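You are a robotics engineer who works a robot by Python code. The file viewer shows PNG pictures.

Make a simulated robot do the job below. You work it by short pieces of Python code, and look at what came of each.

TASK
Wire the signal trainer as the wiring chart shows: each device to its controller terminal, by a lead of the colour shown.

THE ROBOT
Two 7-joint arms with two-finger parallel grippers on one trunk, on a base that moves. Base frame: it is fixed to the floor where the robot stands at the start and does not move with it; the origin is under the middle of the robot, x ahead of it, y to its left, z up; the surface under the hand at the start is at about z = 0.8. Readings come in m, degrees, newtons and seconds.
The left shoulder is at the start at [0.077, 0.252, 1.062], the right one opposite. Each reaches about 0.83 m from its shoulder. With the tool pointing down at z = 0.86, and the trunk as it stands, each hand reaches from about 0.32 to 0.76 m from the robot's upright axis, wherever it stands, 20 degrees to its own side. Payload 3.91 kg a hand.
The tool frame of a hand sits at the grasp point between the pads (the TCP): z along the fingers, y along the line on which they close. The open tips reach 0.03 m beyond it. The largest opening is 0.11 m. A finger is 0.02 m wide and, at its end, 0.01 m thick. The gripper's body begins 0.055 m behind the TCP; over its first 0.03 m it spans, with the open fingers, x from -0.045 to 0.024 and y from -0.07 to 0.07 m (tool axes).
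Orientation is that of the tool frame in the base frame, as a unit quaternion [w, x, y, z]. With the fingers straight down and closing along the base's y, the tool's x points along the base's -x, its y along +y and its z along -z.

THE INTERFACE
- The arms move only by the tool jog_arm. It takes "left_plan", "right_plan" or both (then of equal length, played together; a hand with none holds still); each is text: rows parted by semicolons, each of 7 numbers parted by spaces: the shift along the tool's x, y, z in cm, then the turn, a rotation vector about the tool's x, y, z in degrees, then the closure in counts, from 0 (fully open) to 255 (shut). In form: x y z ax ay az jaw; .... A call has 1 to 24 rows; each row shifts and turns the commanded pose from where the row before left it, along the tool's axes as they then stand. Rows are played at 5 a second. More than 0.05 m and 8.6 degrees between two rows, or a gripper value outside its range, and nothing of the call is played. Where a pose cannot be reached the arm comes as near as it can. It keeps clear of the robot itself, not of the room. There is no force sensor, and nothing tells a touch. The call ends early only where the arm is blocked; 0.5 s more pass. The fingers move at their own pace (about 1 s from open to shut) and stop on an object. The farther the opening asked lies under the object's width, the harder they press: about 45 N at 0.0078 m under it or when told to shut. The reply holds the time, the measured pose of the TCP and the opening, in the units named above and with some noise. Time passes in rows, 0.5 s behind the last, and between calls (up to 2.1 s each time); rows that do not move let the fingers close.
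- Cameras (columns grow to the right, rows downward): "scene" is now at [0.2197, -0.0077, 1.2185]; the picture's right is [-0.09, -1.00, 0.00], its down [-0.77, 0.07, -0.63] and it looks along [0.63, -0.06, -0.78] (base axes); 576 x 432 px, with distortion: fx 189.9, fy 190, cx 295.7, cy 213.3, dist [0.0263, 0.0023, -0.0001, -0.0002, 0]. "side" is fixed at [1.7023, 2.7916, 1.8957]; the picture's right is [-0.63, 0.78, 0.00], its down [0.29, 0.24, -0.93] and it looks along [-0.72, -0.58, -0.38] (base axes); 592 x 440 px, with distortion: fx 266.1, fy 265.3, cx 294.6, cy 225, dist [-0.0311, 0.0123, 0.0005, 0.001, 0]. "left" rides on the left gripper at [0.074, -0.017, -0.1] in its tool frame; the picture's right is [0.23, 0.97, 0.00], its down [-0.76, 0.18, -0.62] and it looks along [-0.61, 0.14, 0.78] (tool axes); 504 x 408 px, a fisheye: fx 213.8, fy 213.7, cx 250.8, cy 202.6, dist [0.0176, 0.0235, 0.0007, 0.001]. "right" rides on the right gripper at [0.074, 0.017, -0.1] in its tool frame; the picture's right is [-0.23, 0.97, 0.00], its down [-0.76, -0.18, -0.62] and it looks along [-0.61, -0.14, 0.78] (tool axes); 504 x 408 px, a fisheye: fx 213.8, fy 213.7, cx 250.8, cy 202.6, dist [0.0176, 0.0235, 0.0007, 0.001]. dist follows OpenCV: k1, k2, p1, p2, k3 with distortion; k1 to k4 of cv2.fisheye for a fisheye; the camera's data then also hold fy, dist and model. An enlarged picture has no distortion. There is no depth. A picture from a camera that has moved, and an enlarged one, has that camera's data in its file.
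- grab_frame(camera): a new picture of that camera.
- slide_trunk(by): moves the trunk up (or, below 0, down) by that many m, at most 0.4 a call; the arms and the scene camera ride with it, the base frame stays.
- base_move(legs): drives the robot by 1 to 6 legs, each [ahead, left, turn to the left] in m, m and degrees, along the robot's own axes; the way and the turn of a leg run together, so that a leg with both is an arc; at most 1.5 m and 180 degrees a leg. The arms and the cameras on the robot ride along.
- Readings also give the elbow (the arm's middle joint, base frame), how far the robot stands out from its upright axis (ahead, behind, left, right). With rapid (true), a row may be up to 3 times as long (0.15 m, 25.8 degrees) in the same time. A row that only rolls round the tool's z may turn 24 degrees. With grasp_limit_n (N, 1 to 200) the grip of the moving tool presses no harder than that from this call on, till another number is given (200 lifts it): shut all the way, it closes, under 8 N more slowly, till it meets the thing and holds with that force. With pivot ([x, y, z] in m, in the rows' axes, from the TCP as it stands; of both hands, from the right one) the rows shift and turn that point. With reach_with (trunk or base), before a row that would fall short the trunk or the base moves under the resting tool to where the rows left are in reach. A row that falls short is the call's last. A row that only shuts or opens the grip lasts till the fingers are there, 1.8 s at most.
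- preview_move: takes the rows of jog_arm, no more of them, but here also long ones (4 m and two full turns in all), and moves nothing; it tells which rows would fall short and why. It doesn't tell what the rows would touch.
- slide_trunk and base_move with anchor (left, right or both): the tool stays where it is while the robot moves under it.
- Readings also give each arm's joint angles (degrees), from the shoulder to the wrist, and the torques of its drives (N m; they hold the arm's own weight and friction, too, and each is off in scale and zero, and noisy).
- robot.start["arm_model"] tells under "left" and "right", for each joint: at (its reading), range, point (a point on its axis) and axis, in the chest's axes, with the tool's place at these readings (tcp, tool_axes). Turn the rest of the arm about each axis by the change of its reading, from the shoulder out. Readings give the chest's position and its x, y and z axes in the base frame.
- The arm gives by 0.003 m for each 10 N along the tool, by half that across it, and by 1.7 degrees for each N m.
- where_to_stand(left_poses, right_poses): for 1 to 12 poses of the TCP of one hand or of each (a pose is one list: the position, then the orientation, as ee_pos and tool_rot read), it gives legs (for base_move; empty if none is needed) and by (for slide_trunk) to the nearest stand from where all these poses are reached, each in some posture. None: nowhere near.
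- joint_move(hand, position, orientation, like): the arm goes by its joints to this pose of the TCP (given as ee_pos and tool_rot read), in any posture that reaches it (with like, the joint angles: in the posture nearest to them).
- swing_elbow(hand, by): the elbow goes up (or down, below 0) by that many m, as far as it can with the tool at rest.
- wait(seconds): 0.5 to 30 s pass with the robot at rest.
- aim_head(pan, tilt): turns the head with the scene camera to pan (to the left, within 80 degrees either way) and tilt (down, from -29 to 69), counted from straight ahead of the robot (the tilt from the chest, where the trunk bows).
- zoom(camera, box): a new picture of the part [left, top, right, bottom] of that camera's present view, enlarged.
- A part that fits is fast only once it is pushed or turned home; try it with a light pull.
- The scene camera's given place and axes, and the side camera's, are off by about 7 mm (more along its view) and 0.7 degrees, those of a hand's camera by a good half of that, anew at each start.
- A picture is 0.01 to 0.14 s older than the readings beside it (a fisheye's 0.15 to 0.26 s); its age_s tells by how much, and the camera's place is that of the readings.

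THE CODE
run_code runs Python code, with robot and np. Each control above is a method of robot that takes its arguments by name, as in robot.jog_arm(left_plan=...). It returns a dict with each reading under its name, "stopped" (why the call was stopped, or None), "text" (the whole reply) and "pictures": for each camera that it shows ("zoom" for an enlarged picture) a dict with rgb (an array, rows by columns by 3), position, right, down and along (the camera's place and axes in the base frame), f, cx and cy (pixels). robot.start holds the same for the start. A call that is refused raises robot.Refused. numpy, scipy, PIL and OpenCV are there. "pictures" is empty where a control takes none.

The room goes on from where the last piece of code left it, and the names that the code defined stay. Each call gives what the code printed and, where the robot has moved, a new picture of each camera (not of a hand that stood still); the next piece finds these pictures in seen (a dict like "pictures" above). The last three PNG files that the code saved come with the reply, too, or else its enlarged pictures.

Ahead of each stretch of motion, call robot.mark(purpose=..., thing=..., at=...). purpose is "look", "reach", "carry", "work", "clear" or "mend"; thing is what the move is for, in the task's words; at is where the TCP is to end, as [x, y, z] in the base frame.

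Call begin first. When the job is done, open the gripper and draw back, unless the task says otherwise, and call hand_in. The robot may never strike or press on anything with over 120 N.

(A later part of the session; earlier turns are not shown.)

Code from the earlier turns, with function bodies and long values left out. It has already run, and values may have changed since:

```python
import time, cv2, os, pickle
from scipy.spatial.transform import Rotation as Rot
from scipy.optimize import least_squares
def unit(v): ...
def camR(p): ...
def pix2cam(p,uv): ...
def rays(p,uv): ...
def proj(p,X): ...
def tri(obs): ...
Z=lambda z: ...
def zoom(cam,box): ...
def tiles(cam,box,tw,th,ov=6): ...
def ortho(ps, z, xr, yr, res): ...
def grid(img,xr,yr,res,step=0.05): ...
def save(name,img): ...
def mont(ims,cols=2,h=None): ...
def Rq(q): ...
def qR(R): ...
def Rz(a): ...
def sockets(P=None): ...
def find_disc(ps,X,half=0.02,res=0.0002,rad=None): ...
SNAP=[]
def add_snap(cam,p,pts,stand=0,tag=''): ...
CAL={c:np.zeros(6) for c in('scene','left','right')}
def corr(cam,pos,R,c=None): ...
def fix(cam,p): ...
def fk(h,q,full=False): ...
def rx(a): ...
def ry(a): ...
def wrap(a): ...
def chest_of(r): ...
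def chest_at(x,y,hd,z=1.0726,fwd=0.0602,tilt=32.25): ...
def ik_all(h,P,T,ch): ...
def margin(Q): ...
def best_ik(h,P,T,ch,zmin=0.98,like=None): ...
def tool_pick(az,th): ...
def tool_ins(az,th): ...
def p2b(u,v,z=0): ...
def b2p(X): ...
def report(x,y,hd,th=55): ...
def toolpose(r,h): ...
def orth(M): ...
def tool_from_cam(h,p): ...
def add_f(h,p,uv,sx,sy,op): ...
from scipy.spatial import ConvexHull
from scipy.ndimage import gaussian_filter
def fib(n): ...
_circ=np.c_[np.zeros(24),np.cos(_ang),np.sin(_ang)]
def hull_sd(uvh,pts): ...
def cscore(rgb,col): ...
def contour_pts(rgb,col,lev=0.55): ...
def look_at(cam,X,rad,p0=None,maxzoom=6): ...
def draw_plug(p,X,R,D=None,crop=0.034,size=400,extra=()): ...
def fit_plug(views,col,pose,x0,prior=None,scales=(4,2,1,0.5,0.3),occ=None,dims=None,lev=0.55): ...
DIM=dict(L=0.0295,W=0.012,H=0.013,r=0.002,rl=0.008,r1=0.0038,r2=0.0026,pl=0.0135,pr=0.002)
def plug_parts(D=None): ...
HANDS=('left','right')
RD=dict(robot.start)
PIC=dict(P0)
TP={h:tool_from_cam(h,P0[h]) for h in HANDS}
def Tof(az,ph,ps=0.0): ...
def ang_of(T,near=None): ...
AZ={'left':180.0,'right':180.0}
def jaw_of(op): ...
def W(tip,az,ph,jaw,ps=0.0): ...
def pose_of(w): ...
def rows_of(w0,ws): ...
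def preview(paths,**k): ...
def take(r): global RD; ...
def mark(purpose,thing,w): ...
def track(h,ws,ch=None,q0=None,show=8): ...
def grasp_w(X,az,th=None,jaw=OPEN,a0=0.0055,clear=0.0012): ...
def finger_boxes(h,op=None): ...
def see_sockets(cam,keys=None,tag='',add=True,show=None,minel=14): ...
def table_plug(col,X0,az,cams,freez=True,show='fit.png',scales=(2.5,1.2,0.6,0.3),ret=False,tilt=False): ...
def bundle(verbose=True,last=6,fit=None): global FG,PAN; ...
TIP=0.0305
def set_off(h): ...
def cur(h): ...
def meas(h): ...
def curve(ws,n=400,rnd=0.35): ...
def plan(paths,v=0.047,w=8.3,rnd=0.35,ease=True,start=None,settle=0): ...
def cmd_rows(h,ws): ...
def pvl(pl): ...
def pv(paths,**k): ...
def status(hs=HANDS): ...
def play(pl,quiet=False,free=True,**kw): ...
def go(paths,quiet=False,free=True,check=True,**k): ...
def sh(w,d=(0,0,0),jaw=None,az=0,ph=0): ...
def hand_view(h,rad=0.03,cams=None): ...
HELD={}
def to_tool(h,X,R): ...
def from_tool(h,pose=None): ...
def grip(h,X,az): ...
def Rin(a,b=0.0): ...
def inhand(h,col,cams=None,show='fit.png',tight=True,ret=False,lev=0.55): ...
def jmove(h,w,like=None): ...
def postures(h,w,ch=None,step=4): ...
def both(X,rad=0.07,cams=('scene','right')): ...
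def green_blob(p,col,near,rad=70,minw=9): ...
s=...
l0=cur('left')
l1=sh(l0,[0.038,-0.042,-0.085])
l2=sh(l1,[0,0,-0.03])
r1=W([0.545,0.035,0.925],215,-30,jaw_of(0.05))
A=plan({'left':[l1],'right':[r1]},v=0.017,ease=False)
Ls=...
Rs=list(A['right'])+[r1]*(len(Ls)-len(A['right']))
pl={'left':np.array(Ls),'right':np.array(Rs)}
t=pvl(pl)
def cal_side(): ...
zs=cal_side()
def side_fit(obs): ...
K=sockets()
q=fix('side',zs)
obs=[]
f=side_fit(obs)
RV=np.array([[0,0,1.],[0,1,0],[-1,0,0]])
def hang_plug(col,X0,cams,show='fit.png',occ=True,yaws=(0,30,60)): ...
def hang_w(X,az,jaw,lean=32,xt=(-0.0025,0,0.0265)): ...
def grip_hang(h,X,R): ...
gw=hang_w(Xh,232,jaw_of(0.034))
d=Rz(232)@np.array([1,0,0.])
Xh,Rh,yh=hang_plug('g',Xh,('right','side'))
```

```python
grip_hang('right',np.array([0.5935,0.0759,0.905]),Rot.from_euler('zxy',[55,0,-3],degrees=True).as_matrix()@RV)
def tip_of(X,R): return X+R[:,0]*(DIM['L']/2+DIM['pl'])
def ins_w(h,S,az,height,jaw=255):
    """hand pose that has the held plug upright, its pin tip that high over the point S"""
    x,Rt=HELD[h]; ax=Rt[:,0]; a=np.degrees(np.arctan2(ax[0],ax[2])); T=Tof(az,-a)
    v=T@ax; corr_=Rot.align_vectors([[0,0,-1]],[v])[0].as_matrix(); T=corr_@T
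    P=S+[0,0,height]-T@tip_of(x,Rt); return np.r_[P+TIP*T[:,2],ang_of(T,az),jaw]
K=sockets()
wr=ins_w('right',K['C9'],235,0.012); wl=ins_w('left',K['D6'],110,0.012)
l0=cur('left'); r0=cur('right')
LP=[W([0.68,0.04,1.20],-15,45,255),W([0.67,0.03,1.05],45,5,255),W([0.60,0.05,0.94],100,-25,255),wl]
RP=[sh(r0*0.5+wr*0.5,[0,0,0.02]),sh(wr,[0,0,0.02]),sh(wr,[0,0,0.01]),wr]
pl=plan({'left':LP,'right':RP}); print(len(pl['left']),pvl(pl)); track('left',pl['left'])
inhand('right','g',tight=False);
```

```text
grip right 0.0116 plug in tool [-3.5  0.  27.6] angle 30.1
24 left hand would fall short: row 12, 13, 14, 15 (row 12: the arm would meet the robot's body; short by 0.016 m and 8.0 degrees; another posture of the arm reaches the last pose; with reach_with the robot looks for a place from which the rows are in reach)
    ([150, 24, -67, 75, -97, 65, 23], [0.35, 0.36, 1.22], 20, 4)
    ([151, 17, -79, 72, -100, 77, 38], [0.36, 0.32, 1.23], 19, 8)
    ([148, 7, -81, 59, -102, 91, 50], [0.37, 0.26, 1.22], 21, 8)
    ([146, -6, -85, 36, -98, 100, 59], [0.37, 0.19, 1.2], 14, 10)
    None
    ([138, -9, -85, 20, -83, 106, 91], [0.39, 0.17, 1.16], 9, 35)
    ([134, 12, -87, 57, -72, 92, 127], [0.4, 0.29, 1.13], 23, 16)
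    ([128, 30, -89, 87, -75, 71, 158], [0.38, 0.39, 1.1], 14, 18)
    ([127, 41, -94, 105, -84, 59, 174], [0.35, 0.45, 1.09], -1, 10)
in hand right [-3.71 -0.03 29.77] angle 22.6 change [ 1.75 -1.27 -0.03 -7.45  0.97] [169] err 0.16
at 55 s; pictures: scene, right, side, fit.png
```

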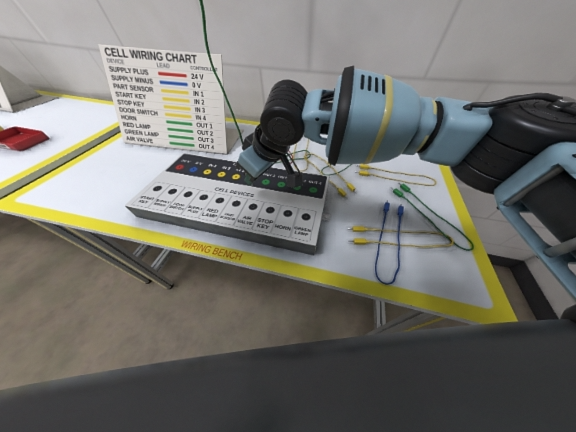

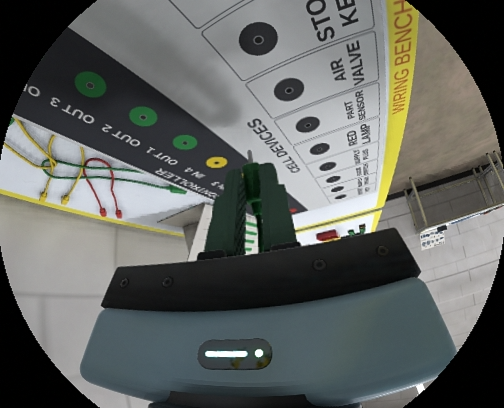

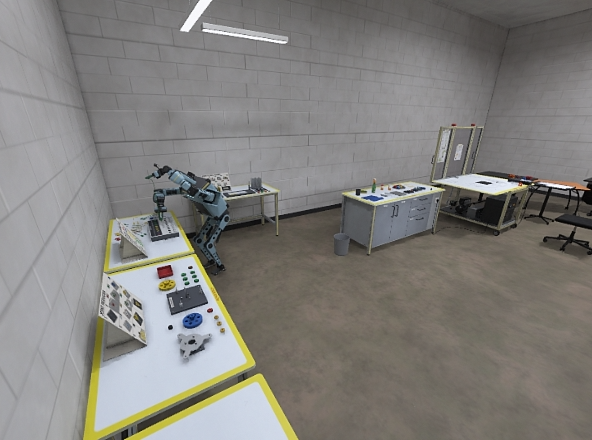

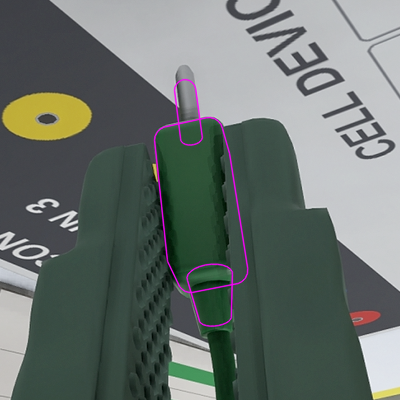

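```python
from scipy.ndimage import map_coordinates
def edge_fit(views,pose,x0,prior,occ=None,wins=(1.8,1.2,0.7,0.45),verbose=False,wpin=1.5):
    """refine by the strongest colour edge across the model's outline; pin included"""
    G=[np.stack([gaussian_filter(255*(p['rgb'][...,k]/255.)**0.7,max(1.0,0.12/(1e3*np.linalg.norm(pose(x0)[0]-p['position'])/p['f']))) for k in range(3)],-1) for p in views]
    x=np.array(x0,float); parts=plug_parts(); D=DIM
    cable=np.vstack([_circ*0.0021+[-D['L']/2-D['rl']+0.0003,0,0],_circ*0.003+[-D['L']/2-D['rl']-0.02,0,0]])
    for w in wins:
        X,R=pose(x); data=[]
        for p,g in zip(views,G):
            dc=X-p['position']; k=1e3*(dc@p['along'])/p['f']*np.sqrt(unit(dc)@p['along']); UV=[proj(p,X+q@R.T) for q in parts]; item=[]
            front=(R[:,0]@dc)<0
            for i,uv in enumerate(UV):
                hv=uv[ConvexHull(uv).vertices]; hv=np.vstack([hv,hv[:1]]); L=np.r_[0,np.cumsum(np.linalg.norm(np.diff(hv,axis=0),axis=1))]
                s=np.arange(0,L[-1],0.5/k); at=lambda s:np.c_[np.interp(s%L[-1],L,hv[:,0]),np.interp(s%L[-1],L,hv[:,1])]
                pt=at(s); tg=at(s+0.3/k)-at(s-0.3/k); nr=np.c_[tg[:,1],-tg[:,0]]; nr/=np.linalg.norm(nr,axis=1)[:,None]+1e-9
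                ok=np.ones(len(pt),bool)
                for j in range(3):
                    if j!=i: ok&=hull_sd(UV[j],pt)*k>0.7
                ok&=hull_sd(proj(p,X+cable@R.T),pt)*k>0.4
                for O in (occ or []):
                    if blocks(p,O,X): ok&=hull_sd(proj(p,O),pt)*k>0.6
                pt,nr=pt[ok],nr[ok]
                if not len(pt): item.append((np.zeros((0,2)),np.zeros(0))); continue
                rr=np.linspace(-w,w,31)/k; S=pt[:,None]+rr[None,:,None]*nr[:,None]
                pr=np.stack([map_coordinates(g[...,c],[S[...,1],S[...,0]],order=1,mode='nearest') for c in range(3)],-1)
                d=np.linalg.norm(np.gradient(pr,axis=1),axis=2)/(rr[1]-rr[0])/k
                dw=d*np.exp(-(rr*k/w)**2*0.7); j=dw.argmax(1); jj=np.clip(j,1,29); n=np.arange(len(j))
                a,b,c=d[n,jj-1],d[n,jj],d[n,jj+1]; sub=np.clip(0.5*(a-c)/np.minimum(a-2*b+c,-1e-6),-1,1); off=rr[jj]+sub*(rr[1]-rr[0])
                good=(j>0)&(j<30)&(b>12); item.append(((pt+off[:,None]*nr)[good],np.minimum(1,b[good]/60)*(wpin if i==2 else 1)*min(1,0.25/k)))
            data.append((p,k,item))
        sc=max(0.15,w/3.5)
        def res(x):
            X,R=pose(x); out=[]
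            for p,k,item in data:
                for q,(pts,wt) in zip(parts,item):
                    if len(pts): r=hull_sd(proj(p,X+q@R.T),pts)*k; out.append(wt*np.sign(r)*sc*np.sqrt(np.log1p((r/sc)**2)))
            return np.r_[np.concatenate(out),prior(x)]
        f=least_squares(res,x,max_nfev=10,jac=lambda x:np.array([(res(x+e*0.02)-res(x-e*0.02))/0.04 for e in np.eye(len(x))]).T); x=f.x
    return x,[[len(a[0]) for a in it] for _,_,it in data],float(np.sqrt(np.mean(f.fun**2)))
def blocks(p,O,X):
    """does this finger stand between the camera and the plug's middle plane?"""
    c=O.mean(0); u,s,vt=np.linalg.svd(O-c)
    for h in HANDS:
        P,T=TP[h]
        if np.linalg.norm(c-P)<0.08 and abs((c-P)@T[:,0])<0.004:
            return np.sign((c-P)@T[:,1])==np.sign((p['position']-P)@T[:,1]) if np.linalg.norm(X-P)<0.05 else np.linalg.norm(c-p['position'])<np.linalg.norm(X-p['position'])
    return True
def inhand(h,cams=None,show='fit.png',pr=(0.1,0.5,0.5,0.15,0.3),views=None,wins=(1.8,1.2,0.7,0.45),store=True,pose0=None):
    X0,R0=from_tool(h,pose0); V=views or [look_at(c,X0,0.034 if c!='side' else 0.06,PIC[c]) for c in (cams or (h,))]
    P,T=pose0 or TP[h]; x0,Rt=HELD[h]; a0=np.degrees(np.arctan2(Rt[0,0],Rt[2,0])); nrm=Rin(a0)[:,2]; ax=Rin(a0)[:,0]
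    pose=lambda x:(P+T@(x0+(ax*x[0]+nrm*x[1]+np.array([0,x[2],0]))/1e3),T@Rin(a0+x[3],x[4]))
    x,n,e=edge_fit(V,pose,np.zeros(5),lambda x:x*np.array(pr),occ=finger_boxes(h),wins=wins)
    X,R=pose(x)
    if store: HELD[h]=(T.T@(X-P),T.T@R)
    print('in hand',h,(T.T@(X-P)*1e3).round(2),'angle %.1f'%(a0+x[3]),'change',x.round(2),n,'err %.2f'%e)
    ims=[draw_plug(p,X,R,size=400) for p in V]
    if show: save(show,mont(ims,len(ims)))
    return ims,X,R
HELD['right']=(np.array([-0.0035,0,0.0276]),Rin(31))
i1=inhand('right')[0]; i2=inhand('left')[0]; save('fit.png',mont(i1+i2,2))
wr=ins_w('right',K['C9'],235,0.012); wl=ins_w('left',K['D6'],88,0.012)
RP=[sh(r0*0.5+wr*0.5,[0,0,0.02]),sh(wr,[0,0,0.02]),sh(wr,[0,0,0.01]),wr]
for LP in ([W([0.66,0.09,1.20],-20,48,255),W([0.63,0.11,1.05],30,10,255),W([0.58,0.09,0.94],75,-22,255),wl],):
    pl=plan({'left':LP,'right':RP}); print(len(pl['left']),pvl(pl)); track('left',pl['left'])
```

```text
in hand right [-3.3   0.13 28.1 ] angle 31.7 change [ 0.54 -0.09  0.13  0.65 -0.23] [[73, 12, 38]] err 0.14
in hand left [-5.55  0.13 29.96] angle 29.8 change [0.23 0.02 0.36 0.34 0.34] [[68, 11, 36]] err 0.14
21 every row is in reach
    ([148, 25, -64, 76, -98, 67, 22], [0.35, 0.37, 1.21], 22, 5)
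    ([147, 26, -72, 81, -101, 75, 33], [0.35, 0.37, 1.21], 22, 7)
    ([147, 24, -77, 80, -101, 84, 44], [0.36, 0.36, 1.21], 22, 7)
    ([148, 20, -82, 76, -99, 92, 54], [0.37, 0.34, 1.21], 22, 7)
    ([146, 16, -85, 70, -94, 99, 64], [0.38, 0.31, 1.2], 16, 7)
    ([145, 13, -90, 64, -86, 101, 74], [0.38, 0.3, 1.19], 13, 6)
    ([145, 13, -97, 60, -75, 99, 84], [0.38, 0.3, 1.19], 15, 7)
    ([140, 16, -93, 62, -71, 99, 98], [0.39, 0.31, 1.16], 16, 8)
    ([134, 22, -91, 69, -68, 92, 113], [0.39, 0.35, 1.13], 22, 10)
    ([127, 30, -87, 81, -68, 81, 129], [0.38, 0.39, 1.09], 33, 13)
    ([123, 38, -90, 95, -71, 67, 142], [0.36, 0.43, 1.07], 30, 8)
    ([123, 38, -90, 95, -71, 67, 142], [0.36, 0.43, 1.07], 30, 8)
at 55 s; pictures: scene, side, fit.png
```

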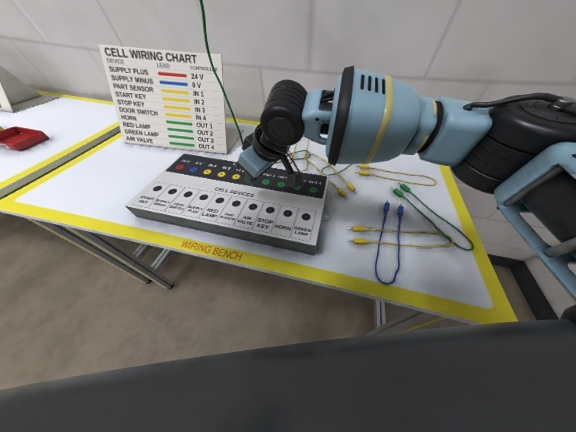

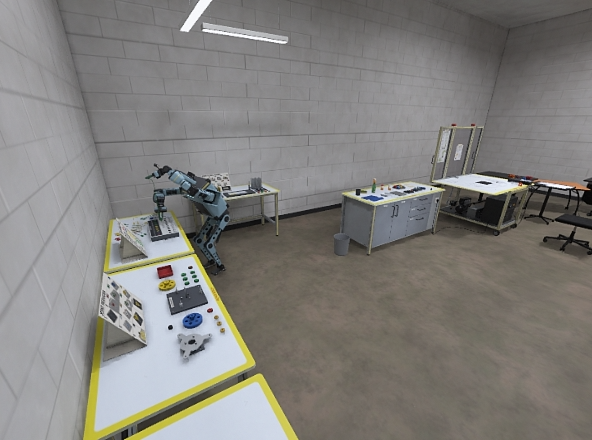

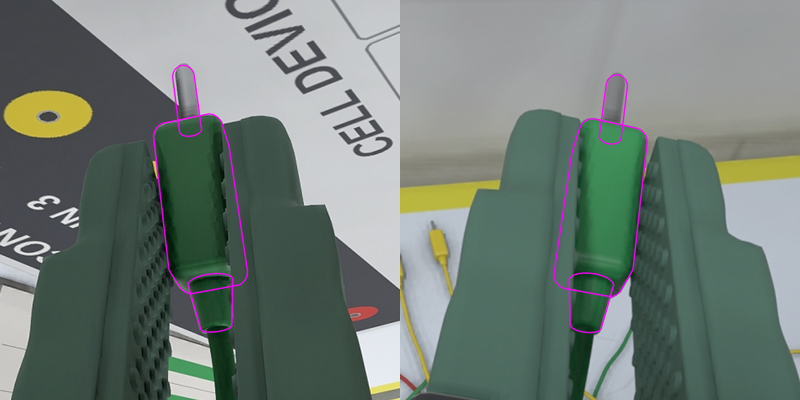

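```python
mark('carry','green lead to AIR VALVE and OUT 4',wl)
go({'left':LP,'right':RP},settle=2)
```

```text
left tip [0.5475 0.0789 0.8865] ang [ 88.03 -29.84  -0.08] open 0.0117 q [117, 37, -82, 95, -76, 71, 143] elbow z 1.0503
right tip [ 0.5919 -0.0911  0.8864] ang [234.88 -31.52   0.03] open 0.0116 q [121, 40, -88, 101, 85, -60, 8] elbow z 1.0671
t 59.6 chest [0.0587, -0.0005, 1.0805] base [0.0008, 0.0006, 0.1]
left miss mm [ 0.9 -1.1  0.3] deg [ 0.03 -0.02  0.25] off [-1.4  3.5 -1.2]
right miss mm [-1.3  0.8  0.7] deg [-0.12  0.14 -0.2 ] off [-1.  -0.  -1.4]
at 60 s; pictures: scene, right, left, side
```

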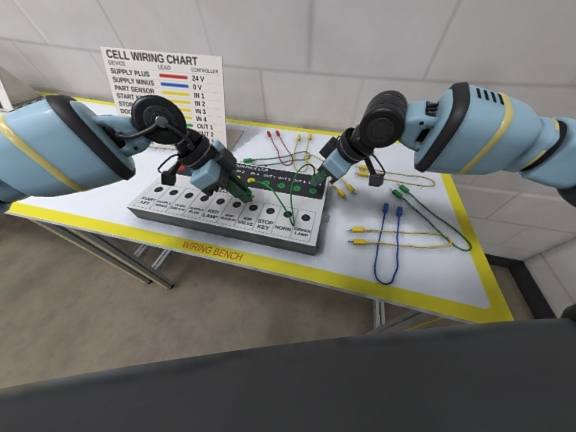

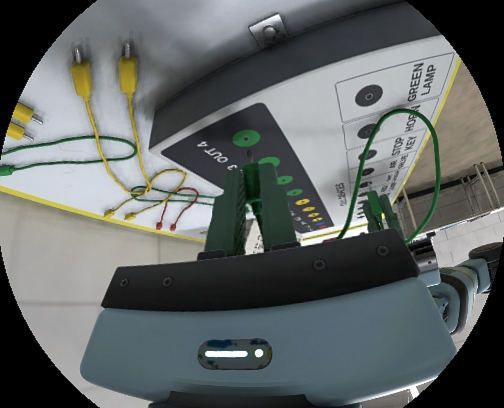

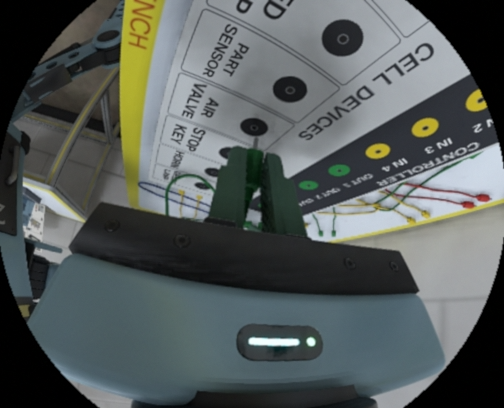

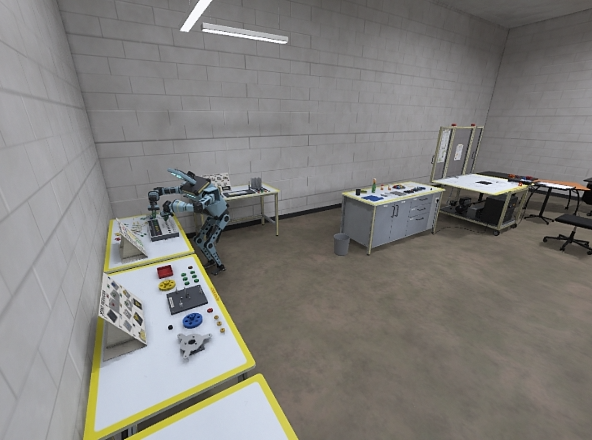

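```python
for c in('left','right','scene'): see_sockets(c,tag='GAins')
bundle(last=3)
REG={}
def register(cam,pts=None):
    """small pose change that makes this camera's present view agree with the panel"""
    s=SNAP[-1] if pts is None else dict(cam=cam,pos=np.array(PIC[cam]['position']),R=camR(PIC[cam]),obs=pts)
    K=sockets(); pos,R=corr(cam,s['pos'],s['R'])
    if not s['obs']: REG[cam]=(np.zeros(3),np.eye(3),pos); return
    X=np.array([K[k] for k in s['obs']]); d=np.array(list(s['obs'].values()))@R.T
    f=least_squares(lambda e:np.r_[np.cross(X-pos-e[3:],d@Rot.from_rotvec(e[:3]).as_matrix().T).ravel()/0.00015,e[:3]/np.radians(0.12),e[3:]/0.001],np.zeros(6),x_scale=1e-3,loss='soft_l1',f_scale=2)
    REG[cam]=(f.x[3:],Rot.from_rotvec(f.x[:3]).as_matrix(),pos); print(cam,'registered: shift',(f.x[3:]*1e3).round(2),'turn',np.degrees(f.x[:3]).round(2))
def reg_view(cam,p):
    if cam not in REG: return p
    dp,dR,_=REG[cam]; q=dict(p); q.update(position=p['position']+dp,right=dR@p['right'],down=dR@p['down'],along=dR@p['along']); return q
def reg_tool(h):
    dp,dR,c=REG[h]; P,T=TP[h]; return c+dp+dR@(P-c),dR@T
for s in SNAP[-3:]: register(s['cam'],s['obs'])
def pin_check(h,key,cams,pr=(0.1,0.5,0.5,0.15,0.3),wins=(1.5,1.0,0.6,0.45)):
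    pose0=reg_tool(h); X0,R0=from_tool(h,pose0); V=[reg_view(c,look_at(c,X0+[0,0,-0.01],0.04,PIC[c])) for c in cams]
    _,X,R=inhand(h,views=V,show=None,pose0=pose0,pr=pr,wins=wins); S=sockets()[key]; d=tip_of(X,R)-S
    print(h,key,'pin - socket mm',(d*1e3).round(2),'axis',R[:,0].round(3))
    return d,R[:,0],[draw_plug(p,X+[0,0,0],R,size=400,crop=0.042,extra=[S]) for p in V]
dl,al,i1=pin_check('left','D6',('left','scene','right')); dr,ar,i2=pin_check('right','C9',('right','scene'))
z=zoom('scene',[215,140,345,238]); save('fit.png',mont(i1+i2+[cv2.resize(z['rgb'],(400,302))],3))
```

```text
left sees 9 sockets, mean offset mm [-2.14 -3.53] spread [0.3  0.51]
right sees 11 sockets, mean offset mm [0.01 0.99] spread [0.16 0.27]
scene sees 14 sockets, mean offset mm [0.11 0.03] spread [0.04 0.05]
panel [0.6158 0.1248 0.8508] -19.385 0.04697 0.0999 sd mm [0.27 0.25 0.48] finger [-0.17  9.85 29.65  1.07]
scene rot [0.26 0.36 0.11] shift mm [-4.69  8.09 -8.25] sd [0.06 0.06 0.05] [0.6 0.6 0.7]
left rot [-0.77 -0.29 -0.35] shift mm [-1.01  3.67  3.8 ] sd [0.07 0.07 0.05] [0.2 0.5 0.5]
right rot [ 0.14  0.12 -0.17] shift mm [-1.64 -3.81 -2.92] sd [0.04 0.06 0.05] [0.2 0.4 0.5]
  left GAins 9 rms mm 0.10 [ 0.04 -0.07 -0.01] [0.6 0.9 0.2]
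  right GAins 11 rms mm 0.06 [-0.01 -0.01  0.02] [-0.   0.1  0.2]
  scene GAins 14 rms mm 0.06 [ 0.  0. -0.] [-0.  0. -0.]
  fingers mm [0.16 0.19 0.06 0.43 0.12 0.21 0.16 0.35 0.11 0.04 0.53]
left registered: shift [0.5  1.02 0.12] turn [ 0.03 -0.13 -0.03]
right registered: shift [-0.08  0.14  0.32] turn [-0.04 -0.03  0.02]
scene registered: shift [-0.12  0.06 -0.05] turn [-0.   -0.01 -0.01]
in hand left [-4.76 -0.2  27.57] angle 31.5 change [-1.68  1.88 -0.33  1.66 -0.03] [[71, 12, 37], [65, 9, 24], [88, 26, 43]] err 0.15
left D6 pin - socket mm [ 2.61  3.18 12.52] axis [ 0.005  0.029 -1.   ]
in hand right [-3.08 -0.02 26.57] angle 32.4 change [-1.19  0.99 -0.15  0.7  -0.56] [[73, 12, 38], [25, 12, 19]] err 0.12
right C9 pin - socket mm [-1.02  0.46 12.67] axis [-0.015 -0.007 -1.   ]
at 60 s; pictures: fit.png
```

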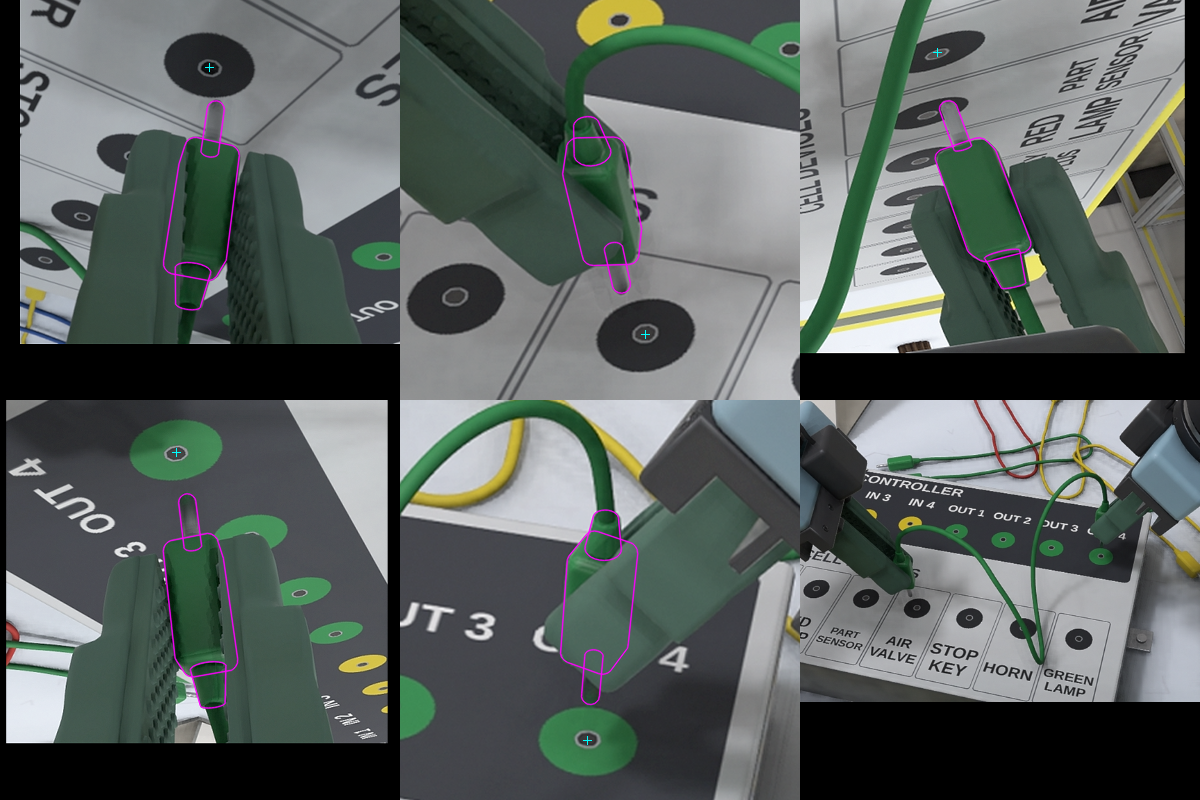

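```python
def aim_w(h,d,ax,height,straighten=True):
    """from the measured pin offset d and axis: the pose with the pin upright, that high over the socket"""
    P,T=TP[h]; tip=P+T@tip_of(*HELD[h]); Rc=Rot.align_vectors([[0,0,-1]],[ax])[0].as_matrix() if straighten else np.eye(3)
    T2=Rc@T; P2=tip-d+[0,0,height]-T2@tip_of(*HELD[h]); return np.r_[P2+TIP*T2[:,2],ang_of(T2,AZ[h]),255]
def near_keys(key,n=8):
    K=sockets(); return sorted(K,key=lambda k:np.linalg.norm(K[k]-K[key]))[:n]
def reg_all(cams,keys,tag=None):
    for c in cams:
        pts=see_sockets(c,keys=keys[c] if isinstance(keys,dict) else keys,tag=tag or '',add=bool(tag)); register(c,pts)
wl=aim_w('left',dl,al,0.002); wr=aim_w('right',dr,ar,0.002)
mark('work','green lead plugs into AIR VALVE and OUT 4',wl)
go({'left':[wl],'right':[wr]},v=0.007,settle=2,check=False)
reg_all(('left','right','scene'),{'left':near_keys('D6',10),'right':near_keys('C9',10),'scene':near_keys('D8',8)})
dl,al,i1=pin_check('left','D6',('left','scene','right')); dr,ar,i2=pin_check('right','C9',('right','scene'))
save('fit.png',mont(i1+i2,3))
```

```text
left tip [0.5441 0.0769 0.8756] ang [ 88.07 -31.58   0.18] open 0.0117 q [116, 38, -82, 96, -75, 69, 142] elbow z 1.0383
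right tip [ 0.5918 -0.0909  0.8759] ang [234.99 -32.51   0.9 ] open 0.0116 q [121, 40, -88, 102, 84, -59, 8] elbow z 1.059
t 60.5 chest [0.0607, -0.0005, 1.0727] base [0.0008, 0.0006, 0.1]
left miss mm [-0.8  0.5 -0.3] deg [ 0.04 -0.06  0.02] off [-0.6  3.1 -0.8]
right miss mm [-0.8  0.8  0.2] deg [ 0.12 -0.14  0.39] off [-0.1 -0.9 -1.6]
left sees 8 sockets, mean offset mm [-0.01 -2.  ] spread [0.34 0.49]
left registered: shift [ 0.44  1.01 -0.65] turn [ 0.04 -0.03 -0.02]
right sees 7 sockets, mean offset mm [-0.41 -1.59] spread [0.17 0.41]
right registered: shift [0.29 0.54 0.63] turn [ 0.    0.12 -0.01]
scene sees 8 sockets, mean offset mm [-0.08 -0.13] spread [0.03 0.06]
scene registered: shift [-0.07  0.03  0.09] turn [ 0.01 -0.01  0.01]
in hand left [-4.59 -0.02 27.27] angle 30.6 change [-0.17  0.3   0.17 -0.93  0.14] [[70, 11, 35], [67, 10, 25], [89, 25, 43]] err 0.13
left D6 pin - socket mm [-0.97  0.28  1.02] axis [-0.006 -0.017 -1.   ]
in hand right [-3.14 -0.04 26.66] angle 33.0 change [ 0.04 -0.09 -0.03  0.62 -1.03] [[72, 12, 39], [28, 13, 18]] err 0.13
right C9 pin - socket mm [-0.72  1.13  2.33] axis [-0.009 -0.005 -1.   ]
at 61 s; pictures: scene, right, left, side, fit.png
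```

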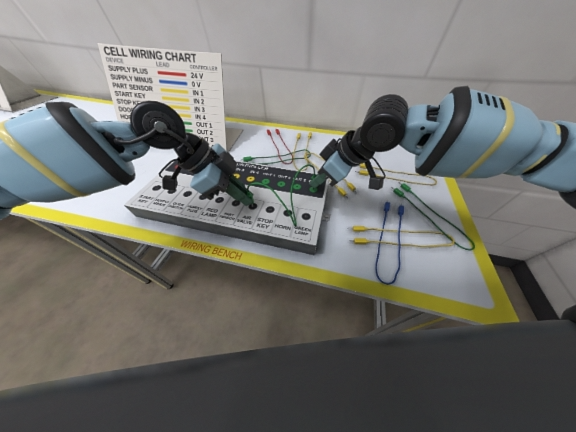

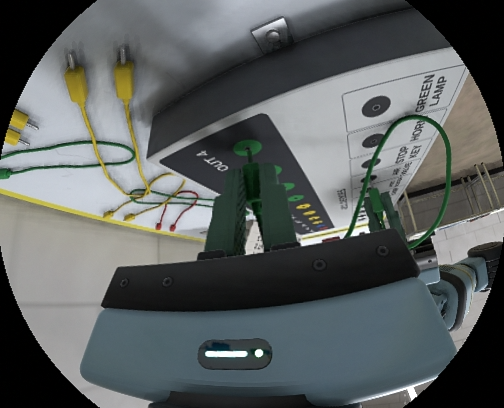

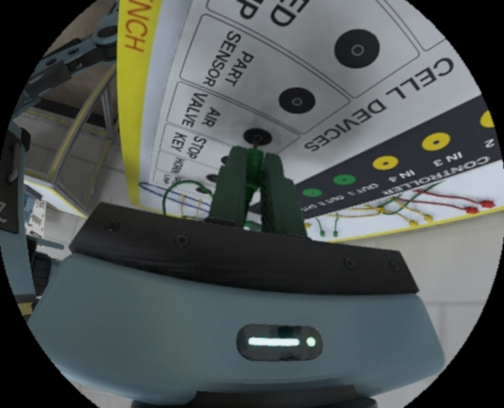

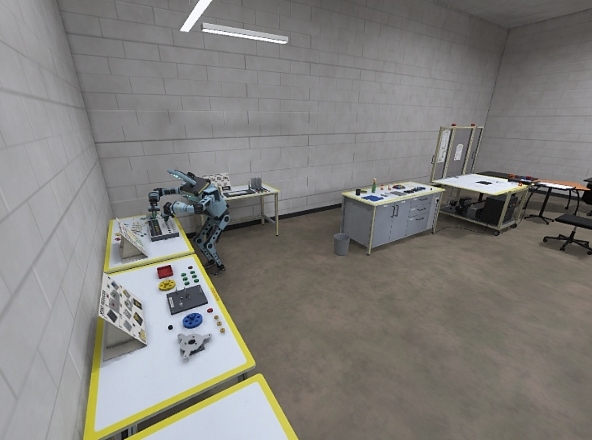

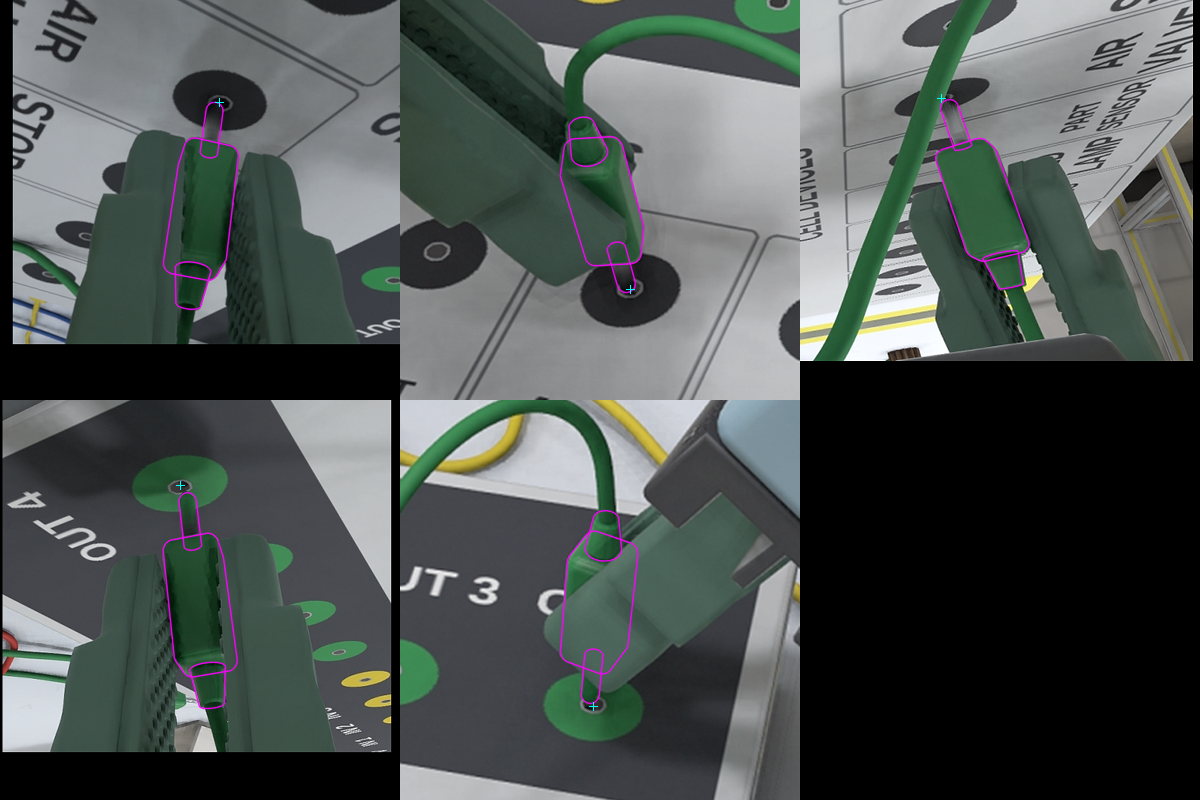

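```python
def depth_now(h,ref): return (ref[2]-meas(h)[2])*1e3
Z0={'left':aim_w('left',dl,al,0.0,False),'right':aim_w('right',dr,ar,0.0,False)}
pl={h:np.array([sh(Z0[h],[0,0,z]) for z in (0.0012,-0.001,-0.003,-0.005,-0.005)]) for h in HANDS}
play(pl,free=False)
print({h:(round(depth_now(h,Z0[h]),2),((meas(h)[:2]-Z0[h][:2])*1e3).round(2)) for h in HANDS},RD['left_joint torques'],RD['right_joint torques'])
reg_all(('left','right','scene'),{'left':near_keys('D6',10),'right':near_keys('C9',10),'scene':near_keys('D8',8)})
def raw_views(h,key,cams,size=400):
    X0,R0=from_tool(h,reg_tool(h)); return [draw_plug(reg_view(c,look_at(c,X0+[0,0,-0.01],0.04,PIC[c])),X0,R0,size=size,crop=0.036,extra=[sockets()[key]]) for c in cams]
save('fit.png',mont(raw_views('left','D6',('left','scene'))+raw_views('right','C9',('right','scene')),4))
```

```text
left tip [0.545  0.0765 0.872 ] ang [ 88.03 -31.77   0.27] open 0.0117 q [116, 38, -82, 95, -75, 69, 142] elbow z 1.0361
right tip [ 0.5934 -0.0916  0.8709] ang [235.01 -32.77   0.56] open 0.0116 q [120, 40, -88, 102, 84, -58, 8] elbow z 1.0507
t 61.8 chest [0.059, 0.0, 1.0717] base [0.0008, 0.0006, 0.1]
left miss mm [-0.1 -0.1  2.4] deg [-0.04 -0.19  0.09] off [-0.6  3.1 -0.8]
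right miss mm [0.9 0.4 2.2] deg [ 0.03 -0.26 -0.34] off [-0.1 -0.9 -1.6]
{'left': (np.float64(2.56), array([-0.09, -0.08])), 'right': (np.float64(2.77), array([0.87, 0.38]))} [15.5, 0.26, 11.85, 0.1, -0.11, -0.64, 0.06] [16.36, 1.38, 6.77, -1.01, -0.54, 0.11, -0.03]
left sees 7 sockets, mean offset mm [-0.16 -1.98] spread [0.42 0.68]
left registered: shift [ 0.81  0.72 -0.64] turn [ 0.14 -0.07 -0.06]
right sees 7 sockets, mean offset mm [1.42 1.03] spread [0.54 0.86]
right registered: shift [-0.67  0.02  0.41] turn [-0.15  0.14  0.05]
scene sees 8 sockets, mean offset mm [-0.01 -0.04] spread [0.04 0.04]
scene registered: shift [-0.13 -0.06  0.02] turn [ 0.   -0.01  0.01]
at 62 s; pictures: scene, right, left, side, fit.png
```

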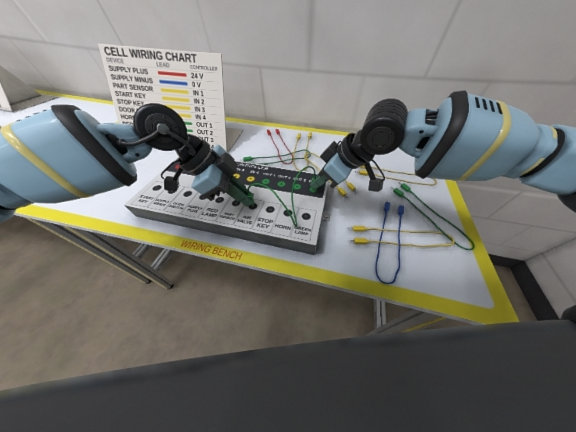

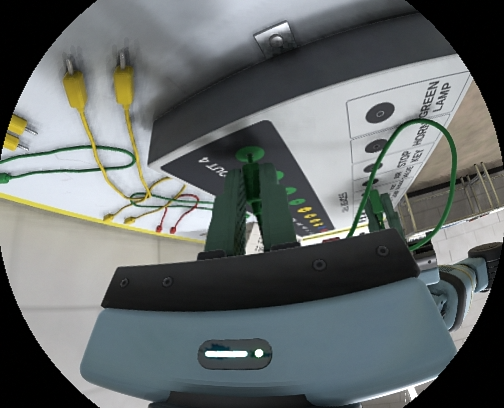

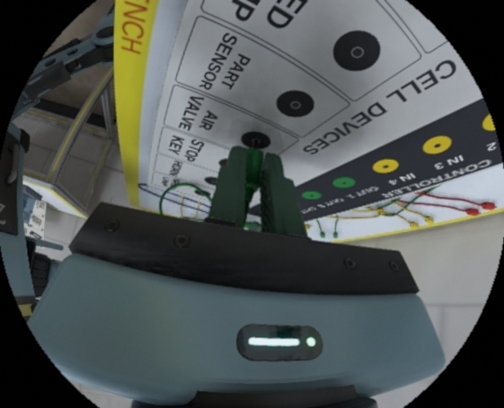

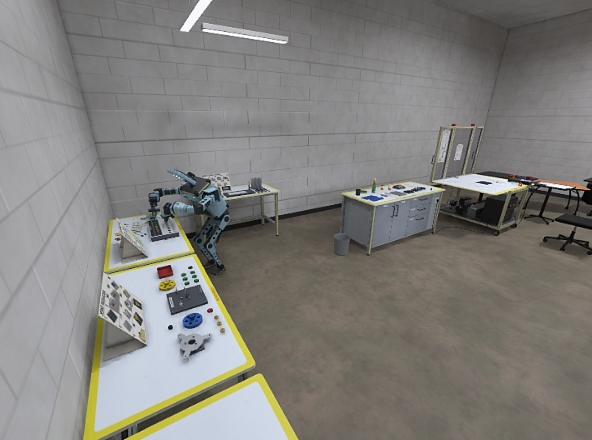

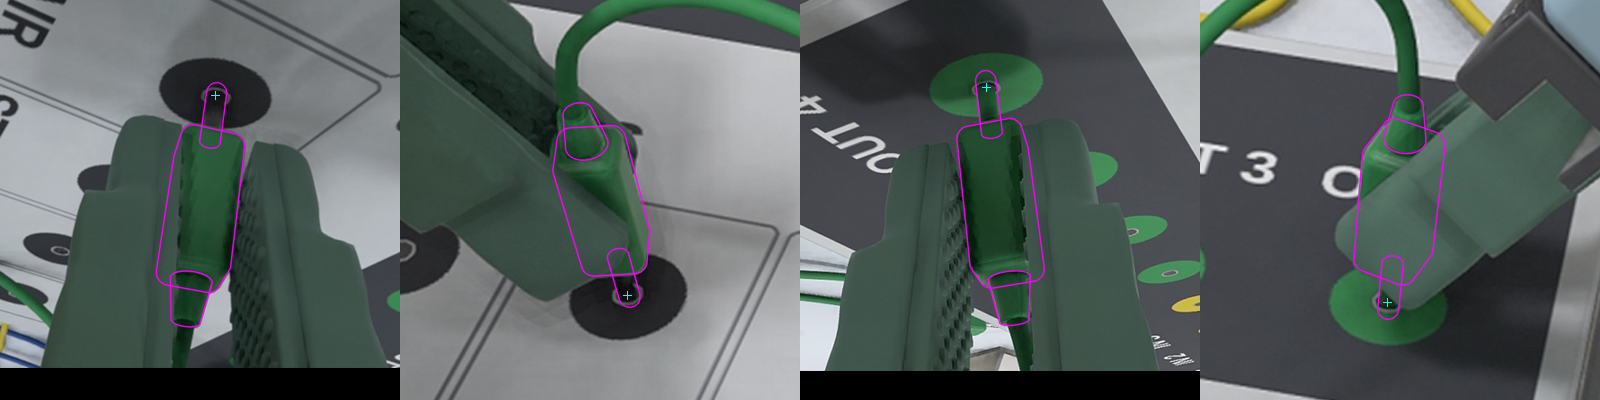

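```python
pl={h:np.array([sh(Z0[h],[0,0,z]) for z in (-0.008,-0.011,-0.014,-0.0165,-0.018,-0.018)]) for h in HANDS}
play(pl,free=False)
print({h:(round(depth_now(h,Z0[h]),2),((meas(h)[:2]-Z0[h][:2])*1e3).round(2)) for h in HANDS},RD['left_joint torques'],RD['right_joint torques'])
reg_all(('left','right','scene'),{'left':near_keys('D6',10),'right':near_keys('C9',10),'scene':near_keys('D8',8)})
save('fit.png',mont(raw_views('left','D6',('left','scene','right'))+raw_views('right','C9',('right','scene')),5))
```

```text
left tip [0.545  0.0764 0.8613] ang [ 88.02 -32.05   0.1 ] open 0.0117 q [115, 38, -82, 95, -76, 68, 141] elbow z 1.0319
right tip [ 0.5921 -0.092   0.8615] ang [235.04 -33.1    0.5 ] open 0.0116 q [118, 41, -88, 102, 82, -57, 8] elbow z 1.0455
t 63.2 chest [0.0585, 0.0, 1.0717] base [0.0008, 0.0006, 0.1]
left miss mm [-0.1 -0.2  4.7] deg [-0.05 -0.47 -0.07] off [-0.6  3.1 -0.8]
right miss mm [-0.4 -0.   5.9] deg [ 0.05 -0.59 -0.4 ] off [-0.1 -0.9 -1.6]
{'left': (np.float64(13.28), array([-0.11, -0.23])), 'right': (np.float64(12.13), array([-0.4 , -0.02]))} [13.22, 0.07, 7.68, 0.24, -0.55, -0.04, 0.1] [14.14, 0.75, 4.54, -1.31, -0.42, -0.6, -0.01]
left sees 7 sockets, mean offset mm [-2.38  1.65] spread [1.23 1.32]
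left registered: shift [0.44 1.12 1.68] turn [-0.01 -0.13  0.04]
right sees 4 sockets, mean offset mm [-1.06 -1.89] spread [0.91 1.01]
right registered: shift [ 0.02 -0.39  0.54] turn [ 0.04 -0.15  0.04]
scene sees 6 sockets, mean offset mm [-0.04  0.01] spread [0.03 0.06]
scene registered: shift [-0.09 -0.02  0.14] turn [0. 0. 0.]
at 63 s; pictures: scene, right, left, side, fit.png
```

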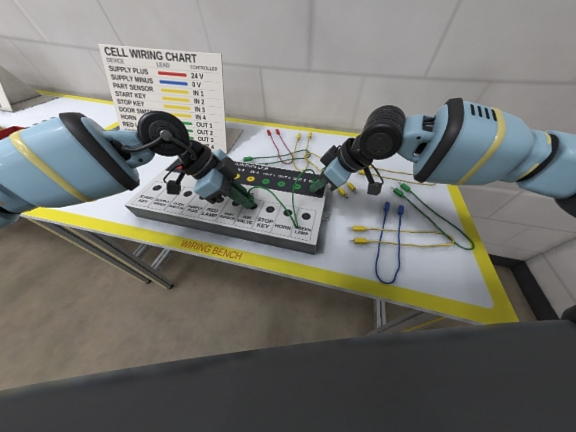

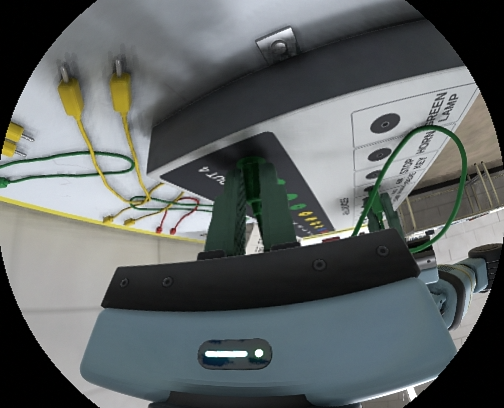

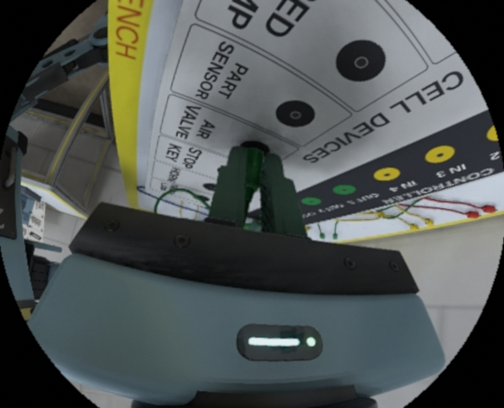

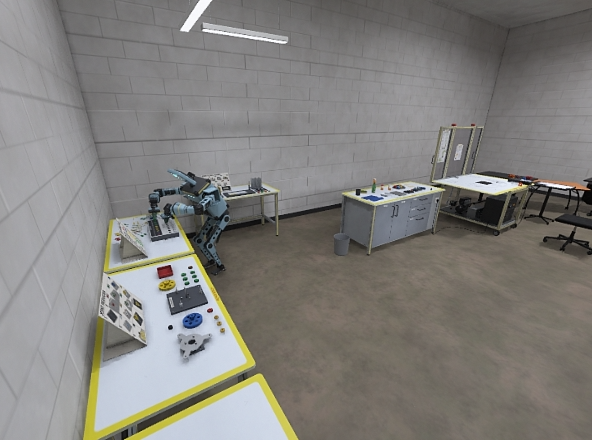

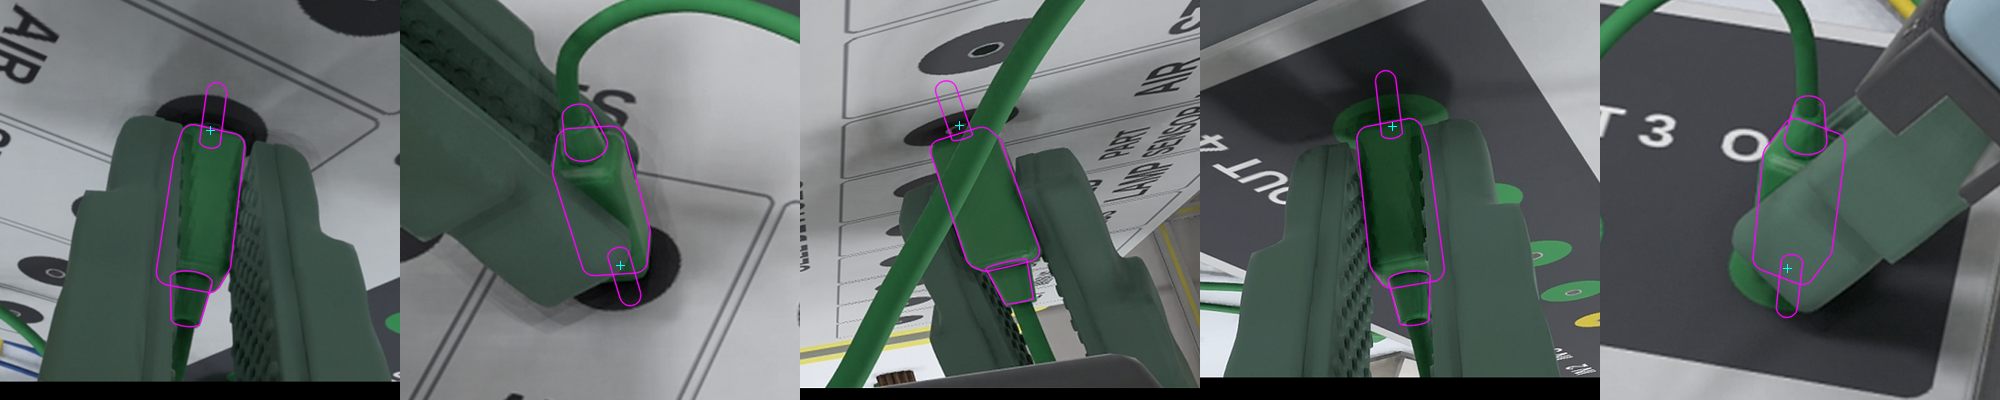

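```python
def seat_check(h,key,cams,size=400):
    """height of the plug's front face over the panel, with the plug's axis on the socket"""
    S=sockets()[key]; X0,R0=from_tool(h,reg_tool(h)); V=[reg_view(c,look_at(c,X0+[0,0,-0.004],0.03,PIC[c])) for c in cams]
    pose=lambda x:(X0+x[:3]/1e3,Rot.from_rotvec(np.radians(x[3:6])).as_matrix()@R0)
    keep=DIM['pl']; DIM['pl']=0.0021
    x,n,e=edge_fit(V,pose,np.zeros(6),lambda x:x*np.array([0.5,0.5,0.05,0.3,0.3,0.5]),occ=finger_boxes(h),wins=(1.2,0.7,0.45),wpin=0)
    X,R=pose(x); ims=[draw_plug(p,X,R,size=size,crop=0.028,extra=[S]) for p in V]; DIM['pl']=keep
    print(h,key,'front face - socket mm',((X+R[:,0]*DIM['L']/2-S)*1e3).round(2),'change',x.round(2),'err %.2f'%e); return ims
i1=seat_check('left','D6',('left','scene','right'))+seat_check('right','C9',('right','scene'))
pl={h:np.array([sh(Z0[h],[0,0,z]) for z in (-0.020,-0.0215,-0.0215)]) for h in HANDS}
play(pl,free=False,quiet=True)
print({h:(round(depth_now(h,Z0[h]),2),((meas(h)[:2]-Z0[h][:2])*1e3).round(2)) for h in HANDS},RD['left_joint torques'],RD['right_joint torques'])
reg_all(('left','right','scene'),{'left':near_keys('D6',10),'right':near_keys('C9',10),'scene':near_keys('D8',8)})
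i2=seat_check('left','D6',('left','scene','right'))+seat_check('right','C9',('right','scene'))
save('fit.png',mont([cv2.resize(i,(320,320)) for i in i1+i2],5))
```

```text
left D6 front face - socket mm [ 0.39 -0.13  2.4 ] change [ 0.13  0.17 -0.3  -1.12 -0.1  -0.27] err 0.11
right C9 front face - socket mm [ 0.37 -0.15  1.13] change [ 0.51  0.39 -0.67  0.35 -0.55 -0.12] err 0.09
{'left': (np.float64(13.56), array([-0.26, -0.3 ])), 'right': (np.float64(12.53), array([-0.35, -0.65]))} [10.76, 0.64, 5.66, 1.19, -0.28, 0.88, 0.16] [10.74, 1.21, 2.06, -0.9, -0.36, -0.97, -0.08]
left sees 6 sockets, mean offset mm [-0.35 -1.55] spread [0.26 0.27]
left registered: shift [ 0.92  1.02 -0.42] turn [ 0.01 -0.   -0.06]
right sees 4 sockets, mean offset mm [ 0.03 -0.13] spread [0.19 0.29]
right registered: shift [ 0.04  0.66 -0.03] turn [-0.03  0.03 -0.03]
scene sees 7 sockets, mean offset mm [-0.04 -0.04] spread [0.03 0.06]
scene registered: shift [-0.1  -0.02  0.1 ] turn [ 0.   -0.    0.01]
left D6 front face - socket mm [0.38 0.15 0.15] change [ 0.14  0.46 -0.09 -0.45 -0.05 -0.45] err 0.11
right C9 front face - socket mm [ 0.17 -0.08 -0.03] change [ 0.32  0.24 -0.43  0.31 -0.5  -0.12] err 0.09
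at 64 s; pictures: scene, side, fit.png
```

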